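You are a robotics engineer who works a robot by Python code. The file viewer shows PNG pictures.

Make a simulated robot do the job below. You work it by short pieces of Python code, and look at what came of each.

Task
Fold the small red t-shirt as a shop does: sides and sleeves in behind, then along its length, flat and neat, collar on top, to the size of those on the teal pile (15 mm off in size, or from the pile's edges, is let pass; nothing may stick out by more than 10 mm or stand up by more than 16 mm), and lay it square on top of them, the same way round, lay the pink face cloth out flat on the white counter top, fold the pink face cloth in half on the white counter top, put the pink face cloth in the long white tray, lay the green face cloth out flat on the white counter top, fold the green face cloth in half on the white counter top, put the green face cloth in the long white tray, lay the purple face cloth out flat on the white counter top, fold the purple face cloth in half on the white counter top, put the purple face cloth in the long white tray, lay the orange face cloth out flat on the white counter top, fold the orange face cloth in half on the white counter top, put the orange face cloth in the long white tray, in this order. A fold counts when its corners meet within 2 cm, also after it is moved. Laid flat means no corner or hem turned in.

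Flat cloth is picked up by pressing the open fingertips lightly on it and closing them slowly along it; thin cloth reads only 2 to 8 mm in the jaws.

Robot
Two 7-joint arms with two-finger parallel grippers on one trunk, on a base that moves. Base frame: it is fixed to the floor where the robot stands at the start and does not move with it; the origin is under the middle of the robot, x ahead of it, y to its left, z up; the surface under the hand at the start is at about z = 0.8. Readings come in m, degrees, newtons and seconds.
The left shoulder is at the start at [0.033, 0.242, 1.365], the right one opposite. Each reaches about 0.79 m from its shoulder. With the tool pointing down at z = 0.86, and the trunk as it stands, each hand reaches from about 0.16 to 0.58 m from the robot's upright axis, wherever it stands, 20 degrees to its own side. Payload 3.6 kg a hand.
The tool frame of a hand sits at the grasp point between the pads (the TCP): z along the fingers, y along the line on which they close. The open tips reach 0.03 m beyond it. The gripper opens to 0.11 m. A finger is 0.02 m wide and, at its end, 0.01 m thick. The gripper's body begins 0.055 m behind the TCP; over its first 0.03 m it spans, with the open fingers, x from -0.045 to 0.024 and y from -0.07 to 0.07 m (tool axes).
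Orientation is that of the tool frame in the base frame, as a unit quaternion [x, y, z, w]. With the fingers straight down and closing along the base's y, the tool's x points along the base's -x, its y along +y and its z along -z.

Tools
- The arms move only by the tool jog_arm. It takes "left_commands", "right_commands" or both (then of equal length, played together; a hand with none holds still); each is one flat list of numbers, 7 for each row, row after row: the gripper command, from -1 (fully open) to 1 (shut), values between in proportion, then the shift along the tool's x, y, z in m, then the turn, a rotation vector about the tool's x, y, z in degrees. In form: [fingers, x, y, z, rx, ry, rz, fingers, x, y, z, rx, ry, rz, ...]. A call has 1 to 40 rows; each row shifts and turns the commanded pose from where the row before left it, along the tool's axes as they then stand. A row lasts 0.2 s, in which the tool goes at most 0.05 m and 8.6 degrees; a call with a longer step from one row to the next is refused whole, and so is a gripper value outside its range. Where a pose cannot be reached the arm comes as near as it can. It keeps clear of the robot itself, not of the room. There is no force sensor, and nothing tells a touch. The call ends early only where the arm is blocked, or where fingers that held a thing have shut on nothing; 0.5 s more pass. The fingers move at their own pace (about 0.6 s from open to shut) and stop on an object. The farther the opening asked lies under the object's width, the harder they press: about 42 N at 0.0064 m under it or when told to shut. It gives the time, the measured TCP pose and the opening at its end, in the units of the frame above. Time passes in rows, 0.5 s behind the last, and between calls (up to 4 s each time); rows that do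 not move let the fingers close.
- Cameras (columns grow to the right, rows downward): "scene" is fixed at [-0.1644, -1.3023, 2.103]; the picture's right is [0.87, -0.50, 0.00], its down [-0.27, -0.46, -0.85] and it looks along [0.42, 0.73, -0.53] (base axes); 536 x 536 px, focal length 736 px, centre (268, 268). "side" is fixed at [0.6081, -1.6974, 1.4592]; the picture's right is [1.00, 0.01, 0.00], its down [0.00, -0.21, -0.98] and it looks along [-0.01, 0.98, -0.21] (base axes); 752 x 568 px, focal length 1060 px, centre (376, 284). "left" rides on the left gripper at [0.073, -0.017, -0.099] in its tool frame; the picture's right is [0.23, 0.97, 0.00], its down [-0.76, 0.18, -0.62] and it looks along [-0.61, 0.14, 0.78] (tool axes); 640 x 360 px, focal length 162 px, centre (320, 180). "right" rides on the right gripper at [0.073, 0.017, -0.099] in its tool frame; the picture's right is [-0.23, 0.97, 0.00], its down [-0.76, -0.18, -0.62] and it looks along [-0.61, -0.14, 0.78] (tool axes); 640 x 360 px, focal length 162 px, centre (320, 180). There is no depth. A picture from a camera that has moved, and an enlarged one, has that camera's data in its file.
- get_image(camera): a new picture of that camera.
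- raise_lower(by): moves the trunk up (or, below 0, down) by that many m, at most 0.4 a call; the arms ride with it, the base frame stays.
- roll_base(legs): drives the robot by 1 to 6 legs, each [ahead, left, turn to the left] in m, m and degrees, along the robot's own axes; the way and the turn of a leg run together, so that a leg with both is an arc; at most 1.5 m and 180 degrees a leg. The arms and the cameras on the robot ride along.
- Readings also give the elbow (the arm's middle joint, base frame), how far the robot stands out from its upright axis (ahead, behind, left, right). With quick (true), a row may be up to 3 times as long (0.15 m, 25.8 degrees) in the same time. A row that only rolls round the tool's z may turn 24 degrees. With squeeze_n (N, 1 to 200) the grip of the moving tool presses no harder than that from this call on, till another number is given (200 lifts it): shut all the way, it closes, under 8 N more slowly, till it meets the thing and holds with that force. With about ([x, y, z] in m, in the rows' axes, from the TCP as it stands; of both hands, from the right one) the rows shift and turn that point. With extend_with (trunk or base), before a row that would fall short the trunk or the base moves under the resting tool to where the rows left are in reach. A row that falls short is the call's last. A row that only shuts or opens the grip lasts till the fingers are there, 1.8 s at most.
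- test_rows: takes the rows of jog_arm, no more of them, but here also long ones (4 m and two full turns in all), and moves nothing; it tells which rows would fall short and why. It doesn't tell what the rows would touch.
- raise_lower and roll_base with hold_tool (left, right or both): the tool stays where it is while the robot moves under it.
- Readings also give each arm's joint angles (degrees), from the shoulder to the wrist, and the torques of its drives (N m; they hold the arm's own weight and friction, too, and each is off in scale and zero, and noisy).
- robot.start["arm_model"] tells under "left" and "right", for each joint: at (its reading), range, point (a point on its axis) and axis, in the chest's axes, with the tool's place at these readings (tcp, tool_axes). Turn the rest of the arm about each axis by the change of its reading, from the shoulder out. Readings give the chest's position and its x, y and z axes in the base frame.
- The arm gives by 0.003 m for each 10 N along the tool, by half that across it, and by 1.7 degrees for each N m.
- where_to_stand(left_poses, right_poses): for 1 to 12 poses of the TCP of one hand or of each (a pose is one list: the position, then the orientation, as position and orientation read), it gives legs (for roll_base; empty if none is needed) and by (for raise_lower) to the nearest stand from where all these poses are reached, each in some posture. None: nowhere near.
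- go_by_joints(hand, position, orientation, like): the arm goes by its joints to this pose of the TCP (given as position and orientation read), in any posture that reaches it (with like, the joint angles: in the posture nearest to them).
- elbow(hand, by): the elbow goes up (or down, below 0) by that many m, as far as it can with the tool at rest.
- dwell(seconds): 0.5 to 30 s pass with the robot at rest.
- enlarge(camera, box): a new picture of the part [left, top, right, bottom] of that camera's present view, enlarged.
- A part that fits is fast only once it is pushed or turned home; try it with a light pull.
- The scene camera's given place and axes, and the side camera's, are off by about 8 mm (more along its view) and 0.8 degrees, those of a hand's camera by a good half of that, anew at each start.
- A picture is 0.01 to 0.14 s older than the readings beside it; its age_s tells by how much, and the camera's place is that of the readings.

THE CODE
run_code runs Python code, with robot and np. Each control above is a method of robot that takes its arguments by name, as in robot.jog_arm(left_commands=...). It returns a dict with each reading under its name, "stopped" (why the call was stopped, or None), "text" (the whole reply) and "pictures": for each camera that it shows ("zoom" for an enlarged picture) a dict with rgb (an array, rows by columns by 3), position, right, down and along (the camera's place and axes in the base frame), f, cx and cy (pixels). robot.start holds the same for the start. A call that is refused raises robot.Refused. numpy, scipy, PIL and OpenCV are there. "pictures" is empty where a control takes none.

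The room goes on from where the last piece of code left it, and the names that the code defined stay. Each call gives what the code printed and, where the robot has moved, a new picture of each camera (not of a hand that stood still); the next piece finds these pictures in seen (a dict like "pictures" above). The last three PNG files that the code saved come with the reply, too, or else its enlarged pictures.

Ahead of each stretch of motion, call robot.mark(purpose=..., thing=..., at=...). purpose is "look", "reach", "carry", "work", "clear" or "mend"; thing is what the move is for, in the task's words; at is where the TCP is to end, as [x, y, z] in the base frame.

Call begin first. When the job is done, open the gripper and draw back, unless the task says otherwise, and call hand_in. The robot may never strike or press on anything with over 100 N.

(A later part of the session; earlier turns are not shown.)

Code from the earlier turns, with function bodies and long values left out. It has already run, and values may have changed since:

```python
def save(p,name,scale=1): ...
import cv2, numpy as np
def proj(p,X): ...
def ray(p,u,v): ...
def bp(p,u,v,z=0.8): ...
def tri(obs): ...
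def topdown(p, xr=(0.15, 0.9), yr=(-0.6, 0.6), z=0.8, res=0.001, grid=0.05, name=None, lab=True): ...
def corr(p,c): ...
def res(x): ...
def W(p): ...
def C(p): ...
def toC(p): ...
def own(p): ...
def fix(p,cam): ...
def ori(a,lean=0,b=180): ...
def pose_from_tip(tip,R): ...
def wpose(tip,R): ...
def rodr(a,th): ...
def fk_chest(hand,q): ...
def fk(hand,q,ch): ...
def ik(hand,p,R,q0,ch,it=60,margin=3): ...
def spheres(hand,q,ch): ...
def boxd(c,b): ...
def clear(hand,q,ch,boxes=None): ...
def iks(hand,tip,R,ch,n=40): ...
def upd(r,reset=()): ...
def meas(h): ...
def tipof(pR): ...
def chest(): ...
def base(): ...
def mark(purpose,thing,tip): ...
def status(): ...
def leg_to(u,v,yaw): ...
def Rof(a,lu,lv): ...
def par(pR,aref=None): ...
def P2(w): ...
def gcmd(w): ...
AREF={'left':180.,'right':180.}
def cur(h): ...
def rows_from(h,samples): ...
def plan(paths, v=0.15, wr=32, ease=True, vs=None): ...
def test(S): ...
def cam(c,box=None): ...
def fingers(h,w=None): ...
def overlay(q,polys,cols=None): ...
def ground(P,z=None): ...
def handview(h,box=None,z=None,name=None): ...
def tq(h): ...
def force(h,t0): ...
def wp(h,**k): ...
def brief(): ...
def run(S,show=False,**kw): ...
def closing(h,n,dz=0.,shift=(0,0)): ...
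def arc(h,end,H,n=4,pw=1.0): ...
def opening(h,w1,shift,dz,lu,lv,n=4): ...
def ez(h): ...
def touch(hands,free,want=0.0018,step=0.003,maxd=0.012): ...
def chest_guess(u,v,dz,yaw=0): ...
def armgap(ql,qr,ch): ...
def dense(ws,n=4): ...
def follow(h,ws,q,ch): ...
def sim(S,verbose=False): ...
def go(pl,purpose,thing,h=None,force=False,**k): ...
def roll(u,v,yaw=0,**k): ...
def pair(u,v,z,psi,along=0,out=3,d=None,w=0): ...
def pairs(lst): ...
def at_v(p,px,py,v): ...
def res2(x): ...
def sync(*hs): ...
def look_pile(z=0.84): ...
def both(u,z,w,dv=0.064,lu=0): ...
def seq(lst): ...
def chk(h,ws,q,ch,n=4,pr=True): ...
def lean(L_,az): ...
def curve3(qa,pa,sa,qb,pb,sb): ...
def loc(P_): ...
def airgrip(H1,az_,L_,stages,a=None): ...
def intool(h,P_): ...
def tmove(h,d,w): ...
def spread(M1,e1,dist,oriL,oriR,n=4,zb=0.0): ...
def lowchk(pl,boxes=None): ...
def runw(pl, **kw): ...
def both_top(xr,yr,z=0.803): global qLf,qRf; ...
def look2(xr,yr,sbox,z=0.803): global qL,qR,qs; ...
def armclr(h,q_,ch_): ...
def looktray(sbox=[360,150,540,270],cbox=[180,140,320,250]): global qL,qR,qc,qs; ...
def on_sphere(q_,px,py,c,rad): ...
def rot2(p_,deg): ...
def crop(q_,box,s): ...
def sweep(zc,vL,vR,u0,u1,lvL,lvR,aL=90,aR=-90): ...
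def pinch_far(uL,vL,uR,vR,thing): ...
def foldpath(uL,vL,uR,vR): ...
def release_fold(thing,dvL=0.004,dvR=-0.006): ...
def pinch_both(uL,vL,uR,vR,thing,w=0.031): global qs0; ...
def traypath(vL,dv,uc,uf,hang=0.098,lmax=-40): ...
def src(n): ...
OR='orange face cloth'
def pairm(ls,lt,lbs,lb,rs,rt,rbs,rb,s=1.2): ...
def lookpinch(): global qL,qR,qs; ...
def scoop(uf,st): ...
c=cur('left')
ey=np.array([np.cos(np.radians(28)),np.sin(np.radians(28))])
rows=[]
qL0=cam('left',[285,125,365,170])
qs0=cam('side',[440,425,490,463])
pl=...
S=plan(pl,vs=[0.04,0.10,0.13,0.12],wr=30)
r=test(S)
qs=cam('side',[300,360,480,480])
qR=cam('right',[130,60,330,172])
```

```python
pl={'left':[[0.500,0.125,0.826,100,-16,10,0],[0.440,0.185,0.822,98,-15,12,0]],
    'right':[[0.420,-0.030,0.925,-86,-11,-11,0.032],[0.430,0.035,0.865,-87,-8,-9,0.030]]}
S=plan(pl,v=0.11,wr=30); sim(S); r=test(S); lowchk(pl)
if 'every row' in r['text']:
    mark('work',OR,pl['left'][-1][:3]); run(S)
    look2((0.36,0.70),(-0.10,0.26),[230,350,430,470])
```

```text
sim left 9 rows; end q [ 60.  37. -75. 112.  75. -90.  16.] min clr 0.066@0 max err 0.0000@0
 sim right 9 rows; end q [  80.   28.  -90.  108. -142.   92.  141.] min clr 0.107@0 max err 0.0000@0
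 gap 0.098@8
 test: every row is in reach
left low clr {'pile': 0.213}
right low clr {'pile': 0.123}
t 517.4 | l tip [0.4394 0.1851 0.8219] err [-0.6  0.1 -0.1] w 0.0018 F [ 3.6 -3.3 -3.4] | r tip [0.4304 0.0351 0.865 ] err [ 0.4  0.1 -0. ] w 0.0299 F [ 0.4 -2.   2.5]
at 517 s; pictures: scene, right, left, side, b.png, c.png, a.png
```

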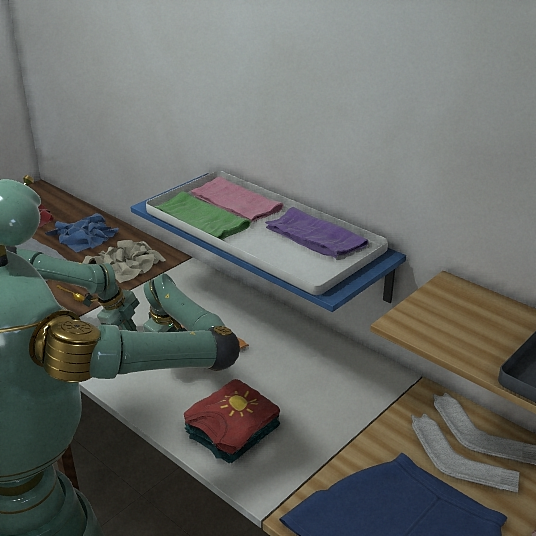

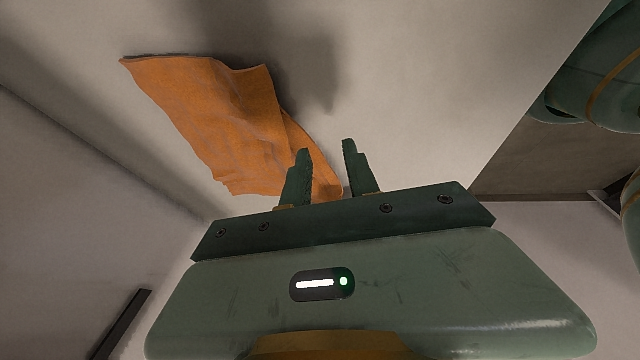

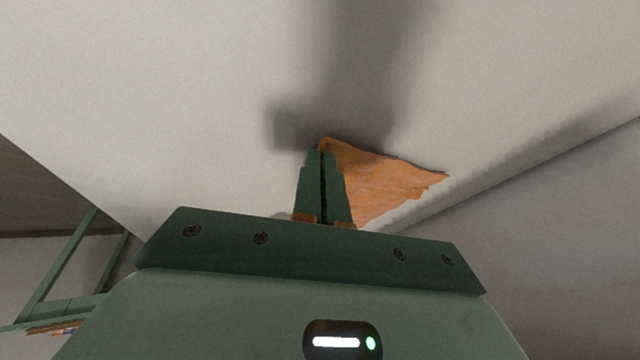

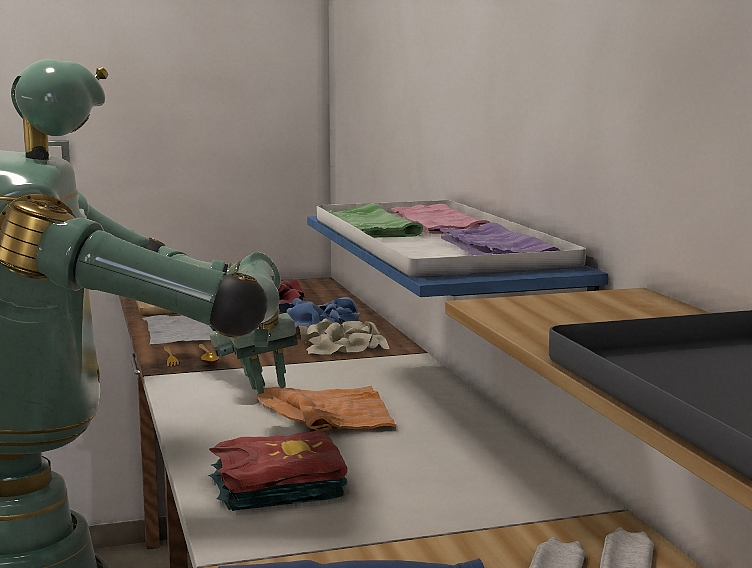

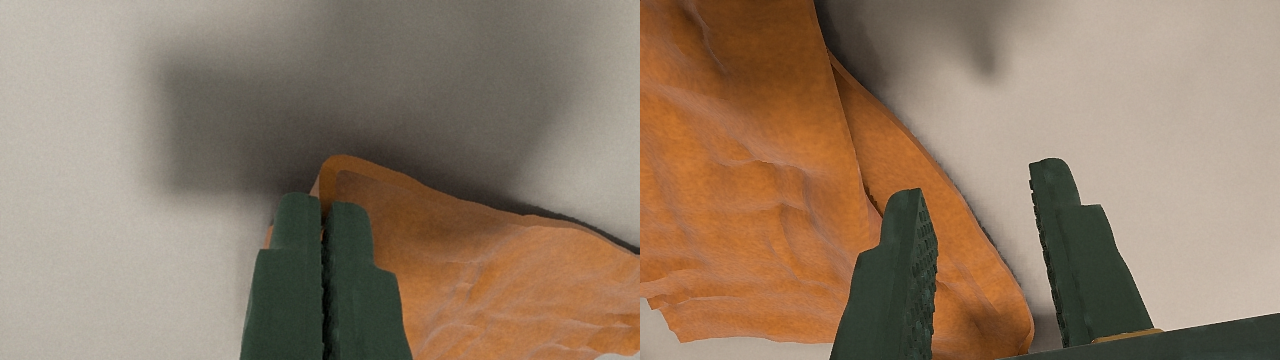

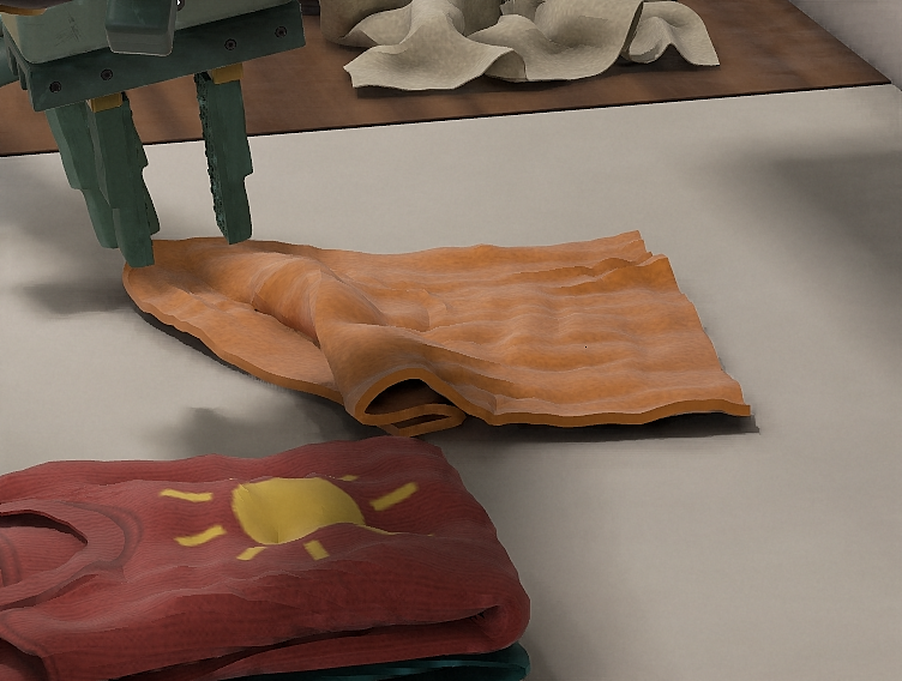

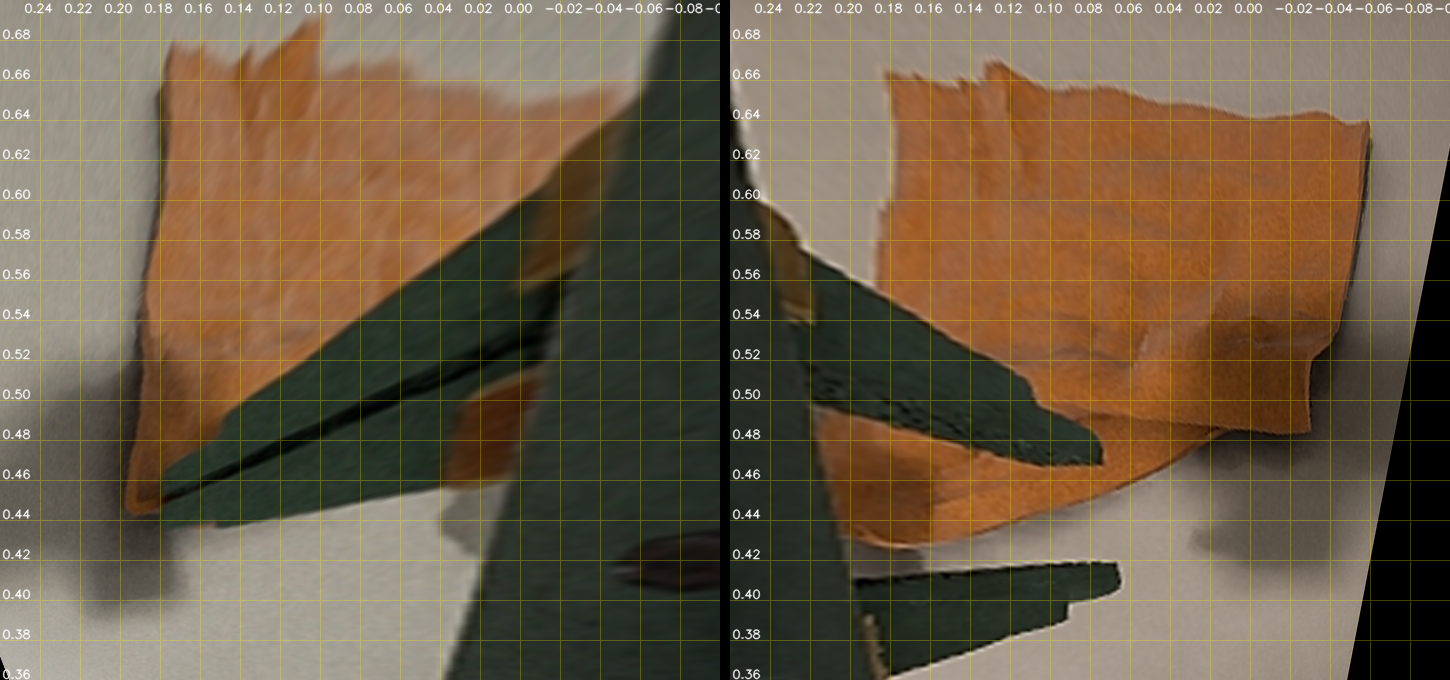

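```python
R_=[[0.446,0.051,0.826,-74,2,-1,0.030],[0.453,0.0545,0.8025,-68,*lean(6,22),0.030]]
S=plan({'right':R_},vs=[0.07,0.035],wr=32); sim(S); mark('work',OR,[0.32,0.11,0.802]); run(S)
touch(['right'],{'right':-0.0003},want=0.0018,step=0.002,maxd=0.006)
qR=cam('right',[240,90,400,180]); save(qR,'b.png',1.6)
qs=cam('side',[250,375,350,450]); save(qs,'c.png',1.3); print(cur('right'))
```

```text
sim right 9 rows; end q [  81.   10.  -98.   76. -129.   96.  107.] min clr 0.075@6 max err 0.0000@0
 gap 0.060@6
t 519.5 | l tip [0.4397 0.1852 0.8221] err [-0.3  0.2  0.1] w 0.0018 F [ 5.7 -5.4 -5.2] | r tip [0.4534 0.0547 0.8034] err [0.4 0.2 0.9] w 0.0295 F [-2.1 -2.9  4.7]
[  0.453    0.0545   0.8025 -68.       5.5631   2.2476   0.03  ]
at 519 s; pictures: scene, right, side, b.png, c.png
```

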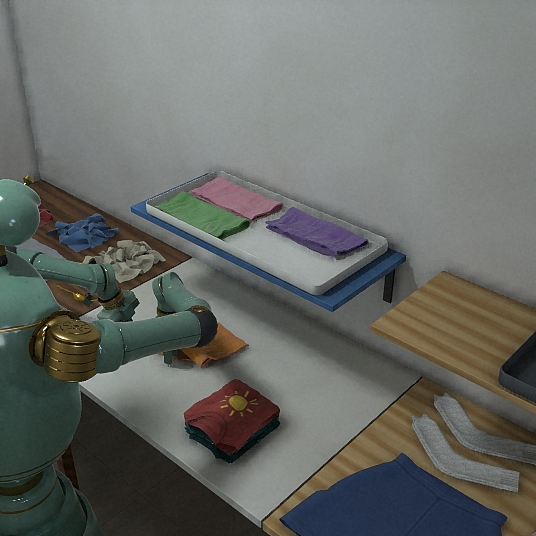

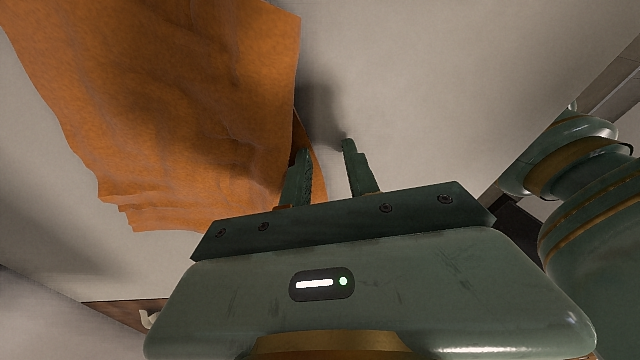

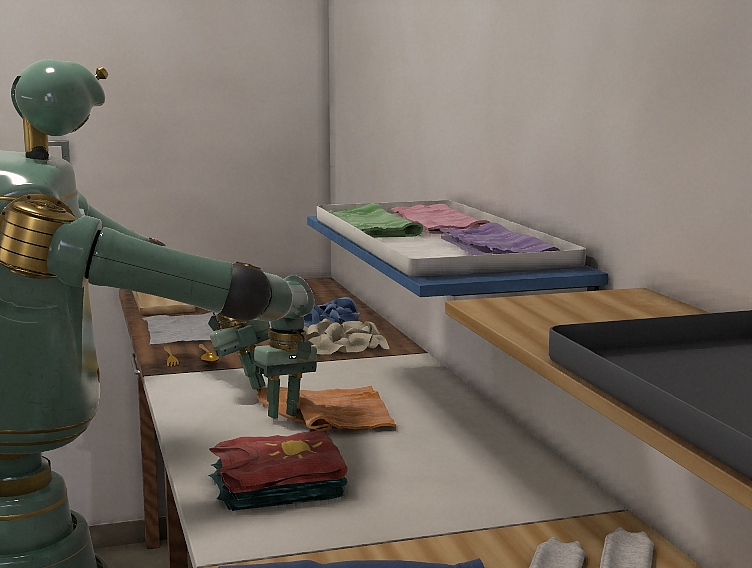

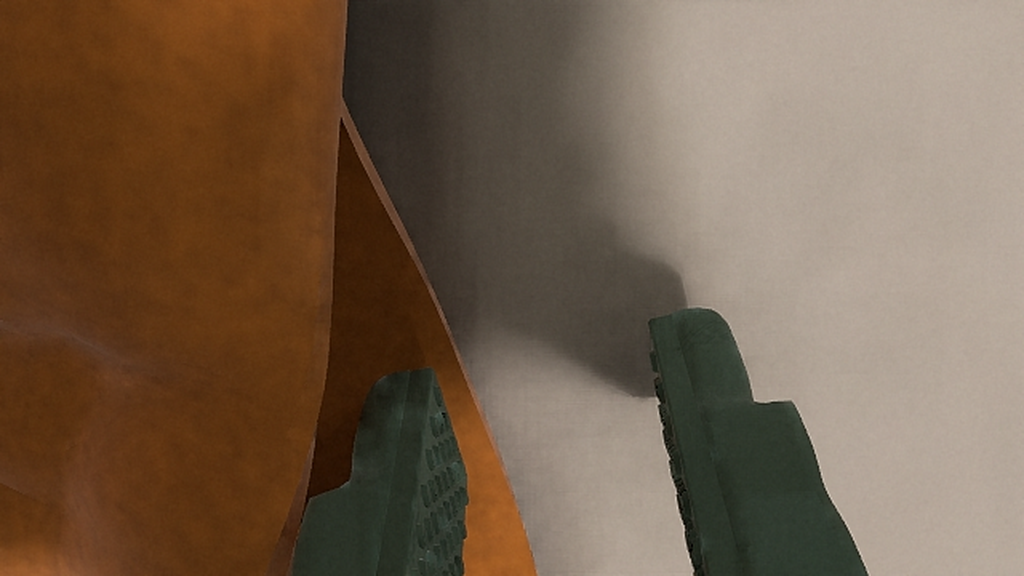

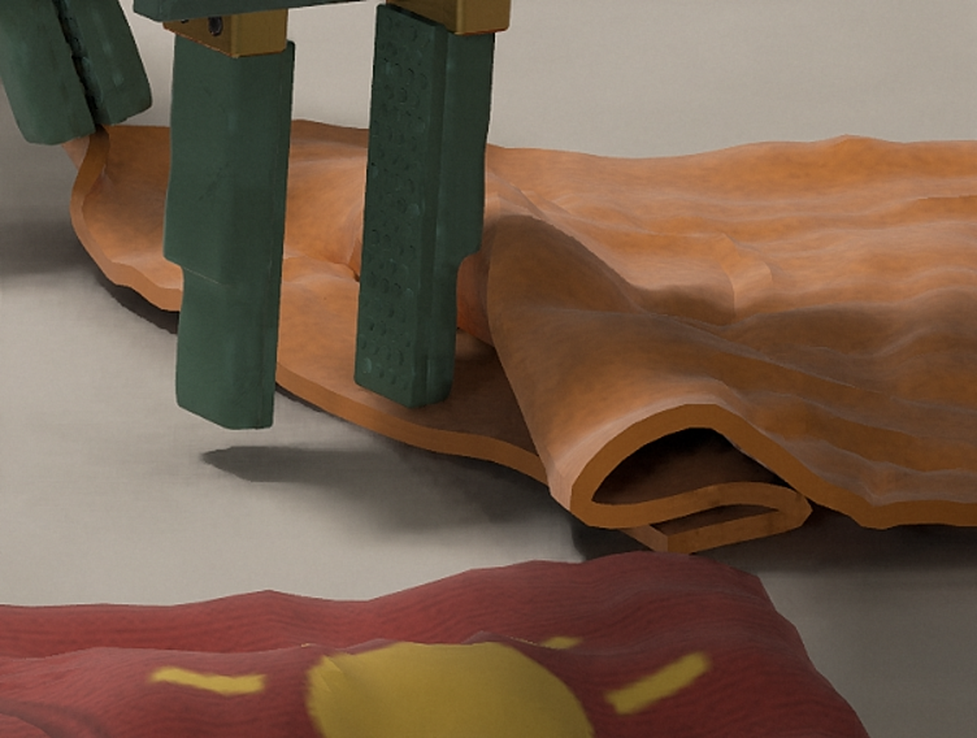

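```python
def Pw(P_,a,z=0.8012,L=6):
    az=a+90; e=np.array([np.cos(np.radians(az)),np.sin(np.radians(az))]); c=np.array(P_)-0.0185*e
    return [*c,z,a,*lean(L,az),0.030]
pl={'right':[Pw((0.462,0.060),-72),Pw((0.428,0.0585),-90),Pw((0.385,0.078),-93)],
    'left':[[0.440,0.185,0.821,98,-15,12,0],[0.437,0.187,0.818,96,-15,12,0],[0.397,0.206,0.815,94,-14,11,0]]}
S=plan(pl,vs=[0.03,0.05,0.06],wr=30); sim(S); r=test(S)
if 'every row' in r['text']:
    run(S); look2((0.32,0.68),(-0.10,0.26),[210,350,410,470])
```

```text
sim left 11 rows; end q [ 57.  43. -77. 120.  73. -91.  16.] min clr 0.147@0 max err 0.0000@0
 sim right 11 rows; end q [  75.   14.  -94.   95. -138.  100.  146.] min clr 0.078@0 max err 0.0000@0
 gap 0.048@10
 test: every row is in reach
t 522.1 | l tip [0.3971 0.2062 0.8146] err [ 0.1  0.2 -0.4] w 0.0018 F [ 5.9 -5.5 -3.6] | r tip [0.3678 0.0791 0.803 ] err [1.3 0.1 1.8] w 0.0299 F [ 3.2 -3.6  7.2]
at 522 s; pictures: scene, right, left, side, b.png, c.png, a.png
```

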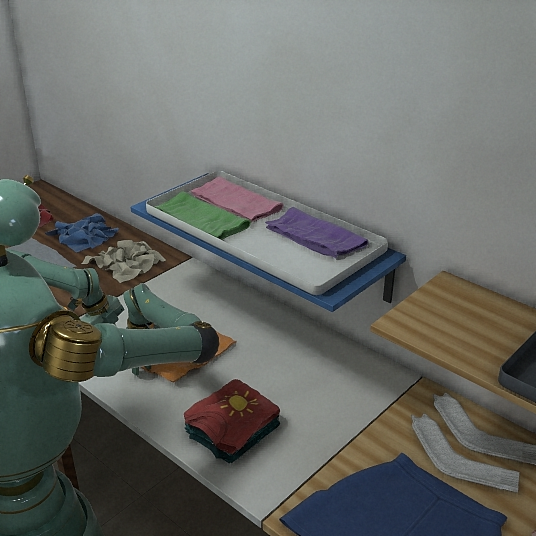

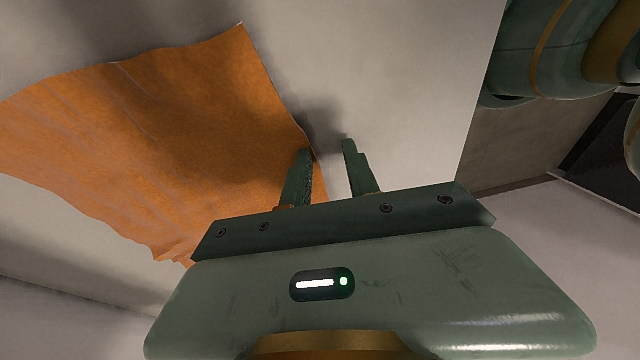

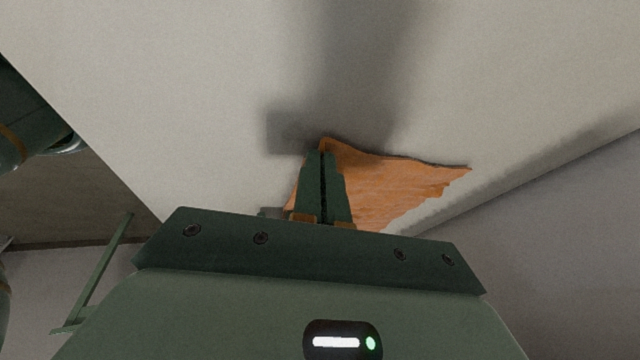

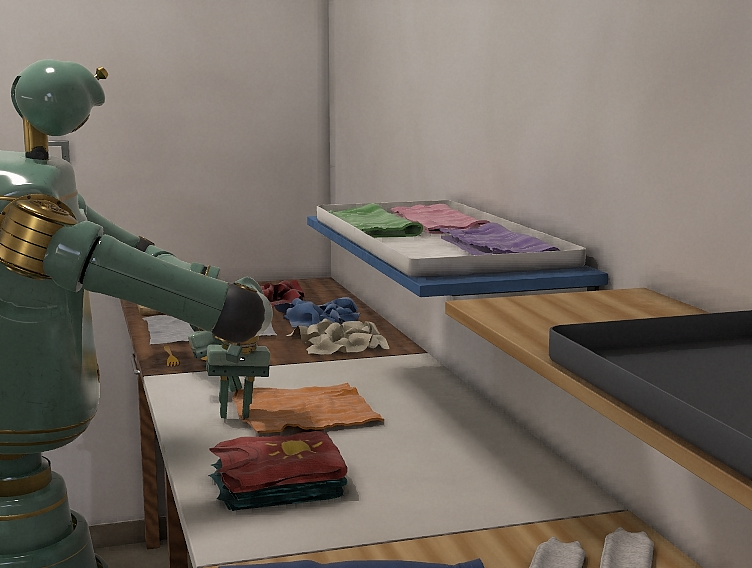

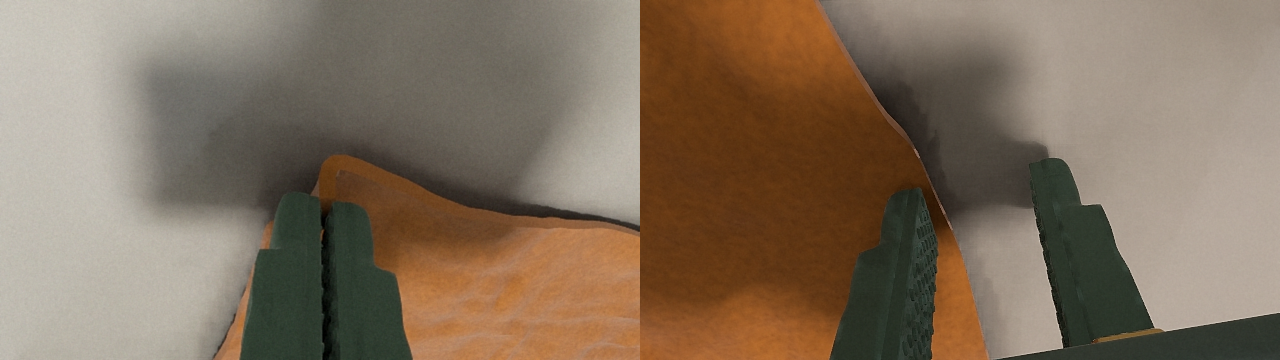

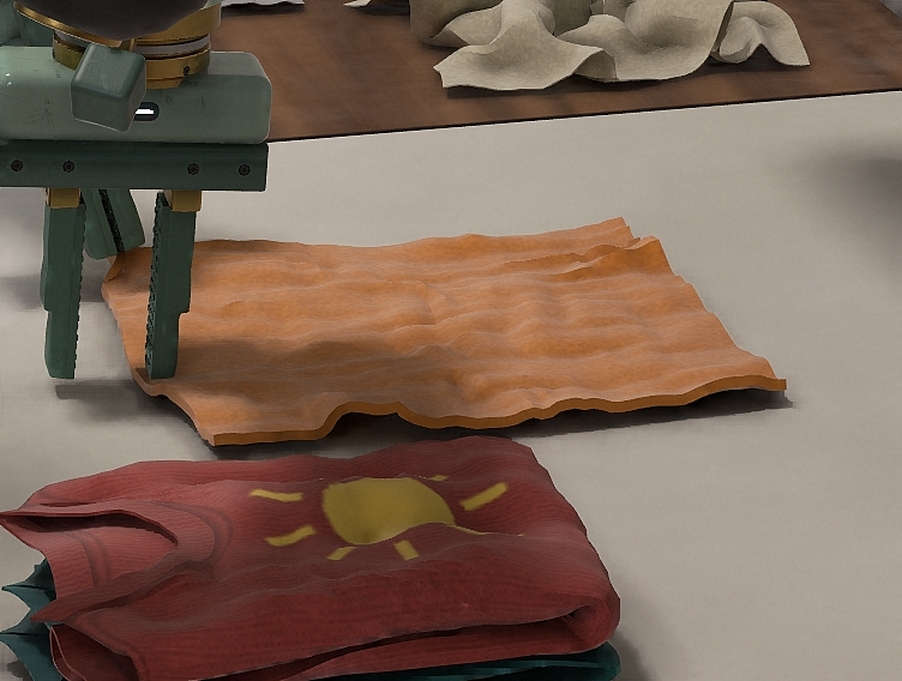

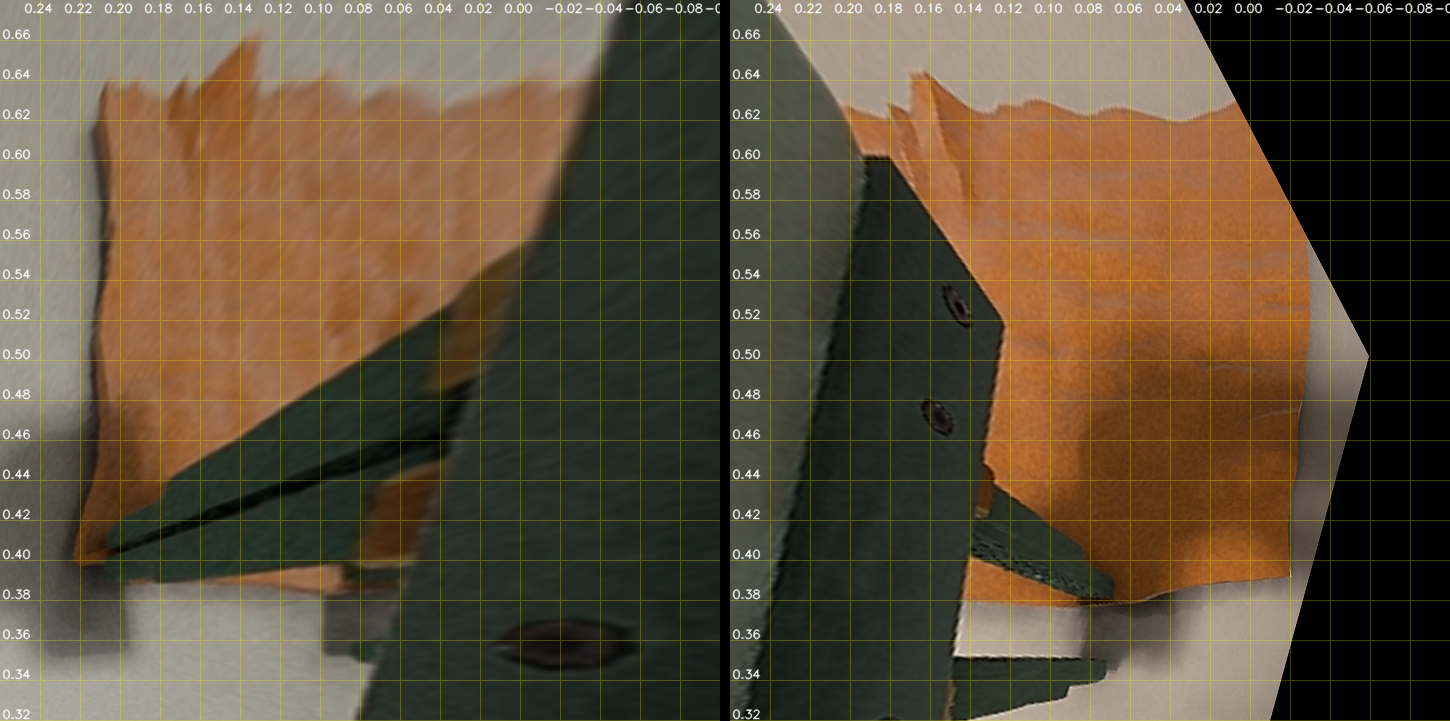

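```python
pl={'right':[Pw((0.360,0.086),-93),Pw((0.335,0.094),-93)],
    'left':[[0.371,0.2145,0.812,92,-13,9,0],[0.345,0.2225,0.807,90,-12,7,0]]}
S=plan(pl,vs=[0.06,0.05],wr=30); sim(S); r=test(S)
assert 'every row' in r['text']
run(S)
c=cur('right')
pl={'left':[wp('left',d=[-0.005,0,0.001],w=0.014),wp('left',d=[-0.014,0,0.003],w=0.032),wp('left',d=[-0.014,0,0.012],w=0.035),wp('left',d=[-0.004,0,0.028],w=0.036,lu=-8,lv=5)],
    'right':[wp('right',d=[0,0,0.005]),wp('right',d=[0.001,-0.002,0.014],lu=4),wp('right',d=[0.008,-0.018,0.026],lu=1,lv=-1,w=0.033),wp('right',d=[0.025,-0.048,0.036],lu=-2,lv=-2,a=-90,w=0.036)]}
S=plan(pl,vs=[0.02,0.03,0.05,0.07],wr=30); sim(S)
mark('clear',OR,pl['left'][-1][:3]); run(S,squeeze_n=200)
look2((0.28,0.64),(-0.06,0.30),[180,340,400,450])
```

```text
sim left 7 rows; end q [ 55.  46. -81. 128.  72. -98.  21.] min clr 0.190@0 max err 0.0000@0
 sim right 7 rows; end q [  73.   12.  -96.  103. -143.  102.  154.] min clr 0.151@0 max err 0.0000@0
 gap 0.045@6
 test: every row is in reach
t 524.0 | l tip [0.3449 0.2223 0.8071] err [-0.1 -0.2  0.1] w 0.0018 F [ 7.7 -6.1 -3.9] | r tip [0.3182 0.0952 0.8032] err [1.6 0.2 2. ] w 0.0299 F [ 5.5 -5.7 11.4]
 sim left 10 rows; end q [  61.   44.  -81.  130.   85. -105.   25.] min clr 0.209@9 max err 0.0000@0
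 sim right 10 rows; end q [  79.   22.  -97.  115. -145.  100.  154.] min clr 0.169@6 max err 0.0000@0
 gap 0.045@0
t 526.3 | l tip [0.3406 0.2227 0.8352] err [-0.4  0.2  0.2] w 0.0356 F [ 6.5 -7.1 -2.4] | r tip [0.3412 0.0474 0.8374] err [-0.3  0.4  0.2] w 0.0356 F [ 2.6 -4.2  6.7]
at 526 s; pictures: scene, right, left, side, b.png, c.png, a.png
```

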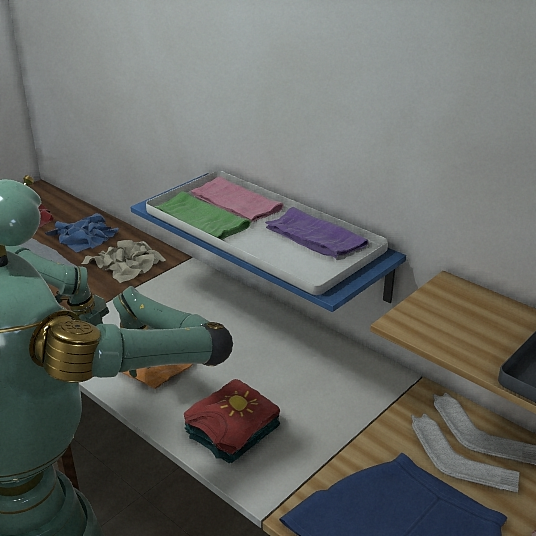

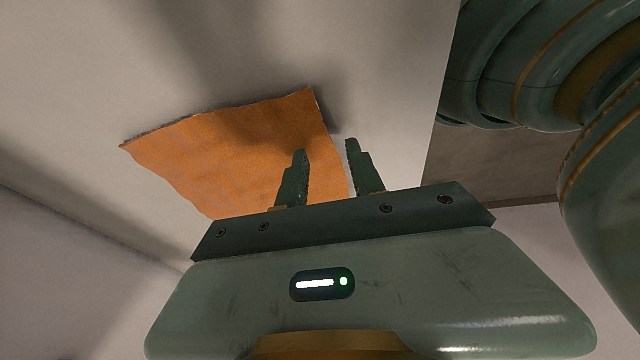

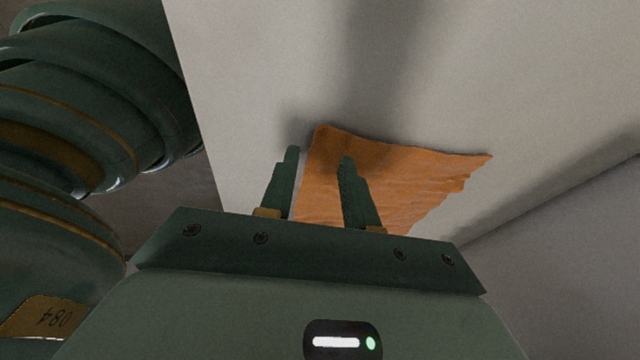

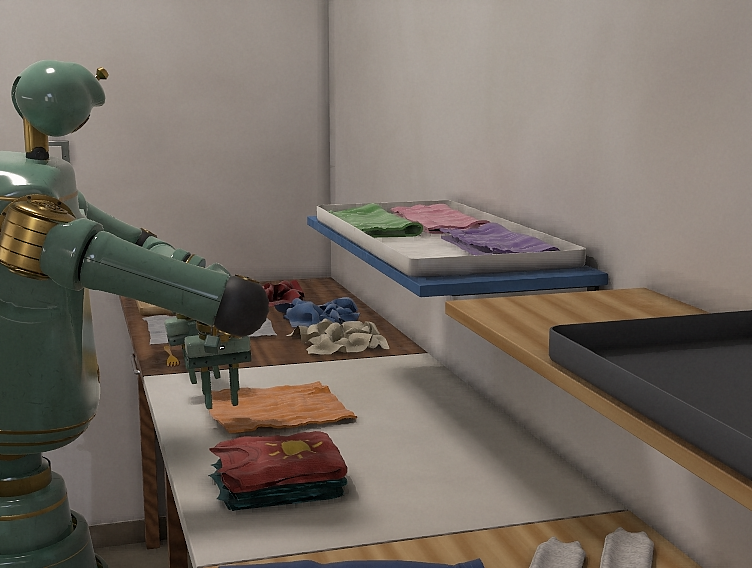

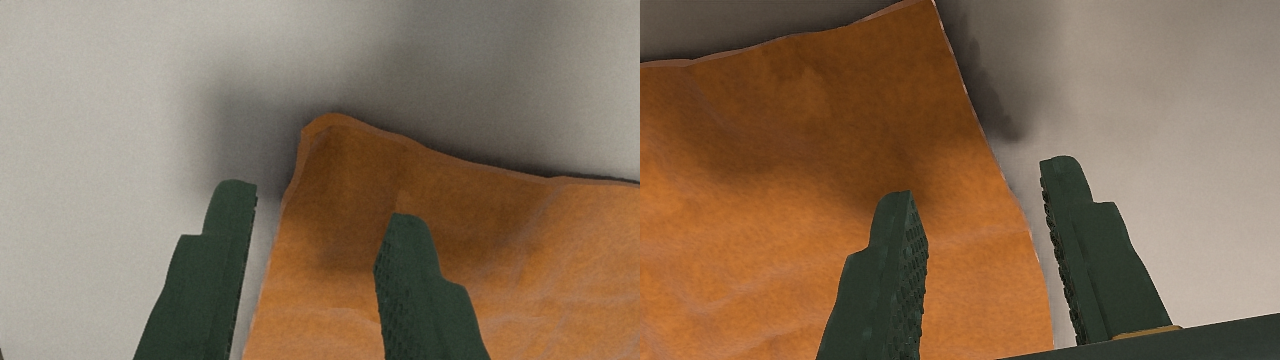

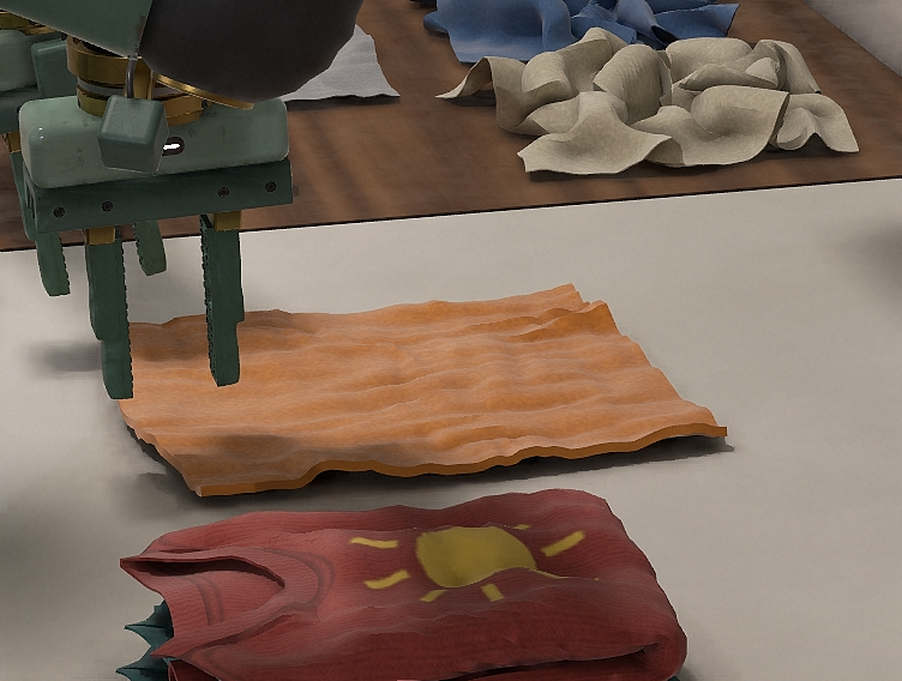

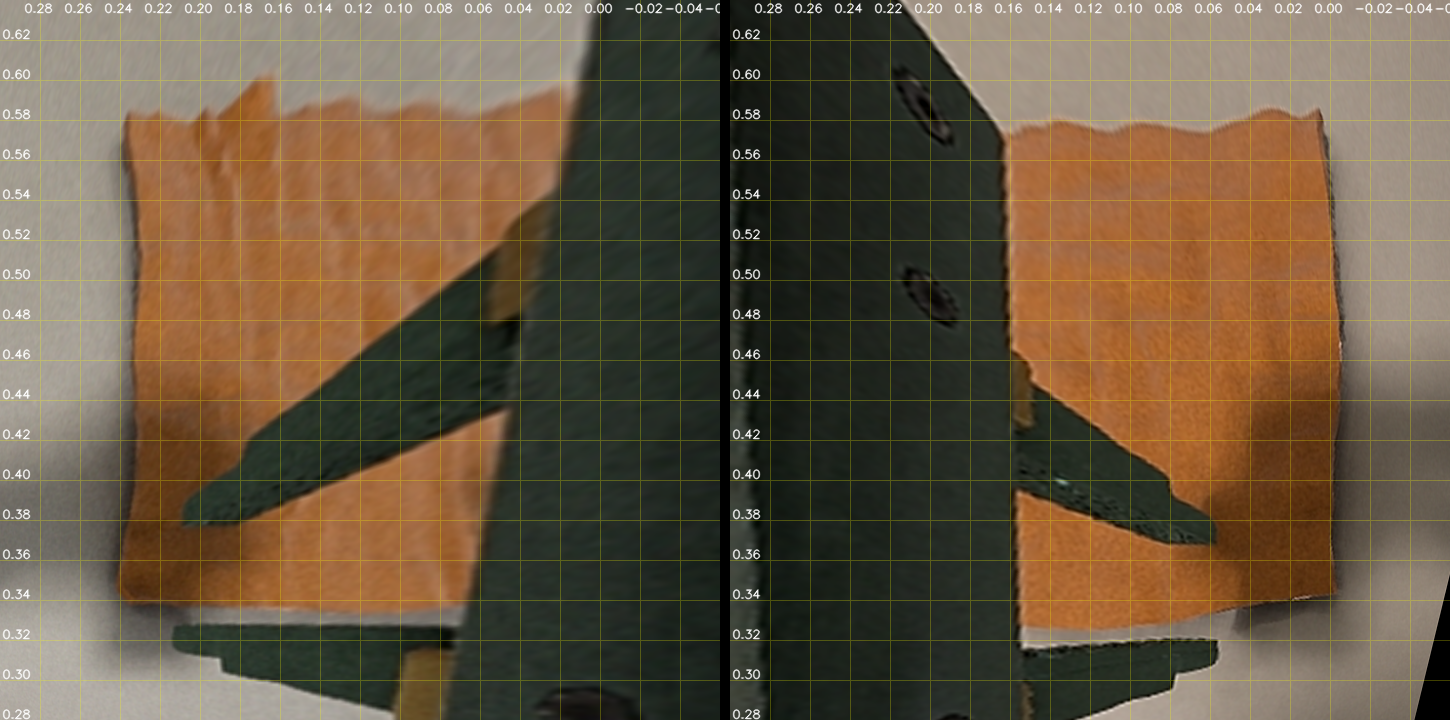

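```python
qL=cam('left',[298,115,348,143]); save(qL,'b.png',1.6)
qc=cam('scene',[85,325,145,385]); save(qc,'a.png',1.6)
qs=cam('side',[190,365,240,403]); save(qs,'c.png',1.2)
```

```text
at 526 s; pictures: b.png, a.png, c.png
```

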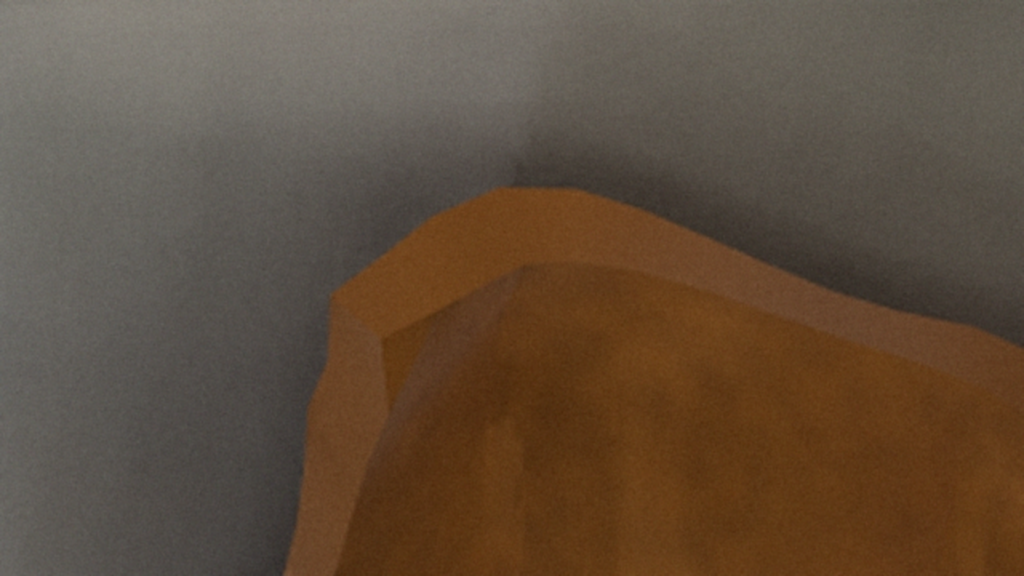

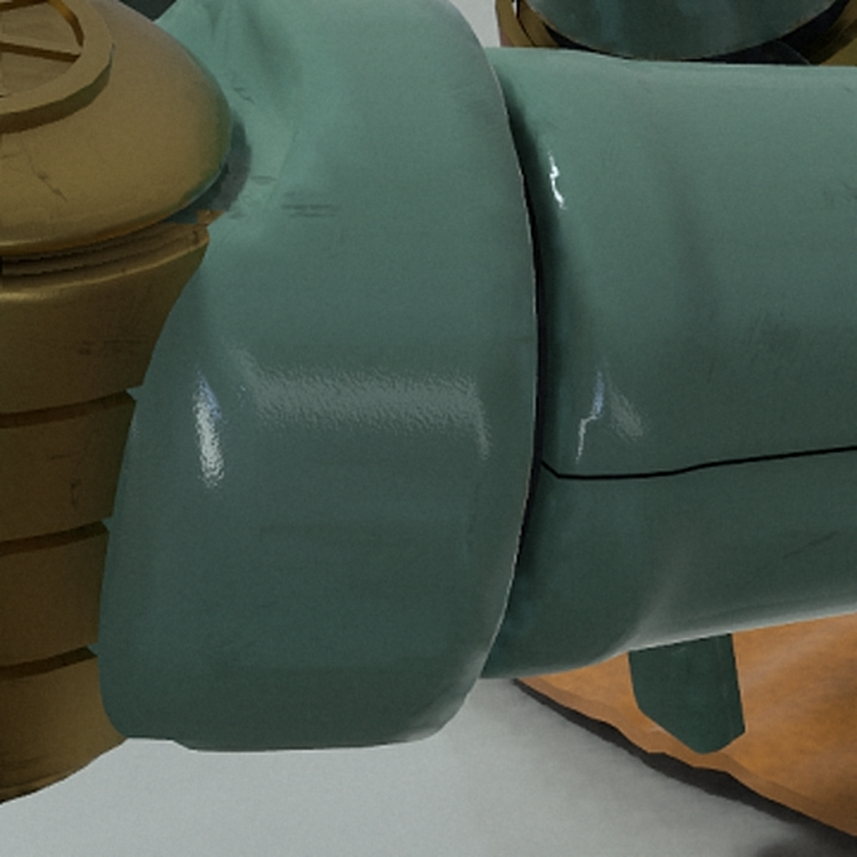

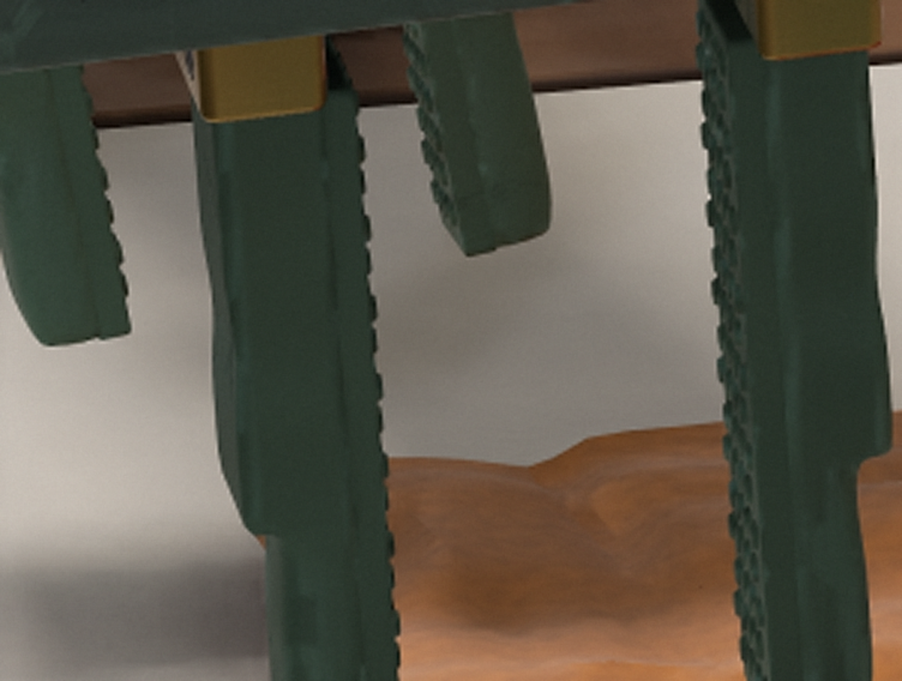

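```python
pl={'left':[[0.44,0.224,0.842,90,-3,3,0.036],[0.528,0.2255,0.832,90,1,2,0.036],[0.562,0.226,0.823,90,3,2,0.036]],
    'right':[[0.44,0.022,0.842,-90,-2,-2,0.036],[0.530,0.015,0.832,-90,1,-2,0.036],[0.565,0.014,0.823,-90,3,-2,0.036]]}
S=plan(pl,vs=[0.14,0.14,0.07],wr=30); sim(S); r=test(S)
assert 'every row' in r['text']
mark('reach',OR,pl['left'][-1][:3]); run(S)
look2((0.28,0.64),(-0.06,0.30),[180,340,400,450])
qs2=cam('side',[195,372,240,406]); save(qs2,'d.png',1.2)
```

```text
sim left 11 rows; end q [  74.   17.  -72.   58.  102. -106.  -19.] min clr 0.011@8 max err 0.0000@0
 sim right 11 rows; end q [  83.    7.  -92.   48. -123.   93.  104.] min clr 0.011@8 max err 0.0000@0
 gap 0.091@0
 test: every row is in reach
t 529.1 | l tip [0.5622 0.2257 0.823 ] err [ 0.2 -0.3 -0. ] w 0.0356 F [-0.  -2.1 -7.7] | r tip [0.5653 0.0141 0.8233] err [0.3 0.1 0.3] w 0.0356 F [-1.7 -0.3 -0. ]
at 529 s; pictures: scene, right, left, side, c.png, a.png, d.png
```

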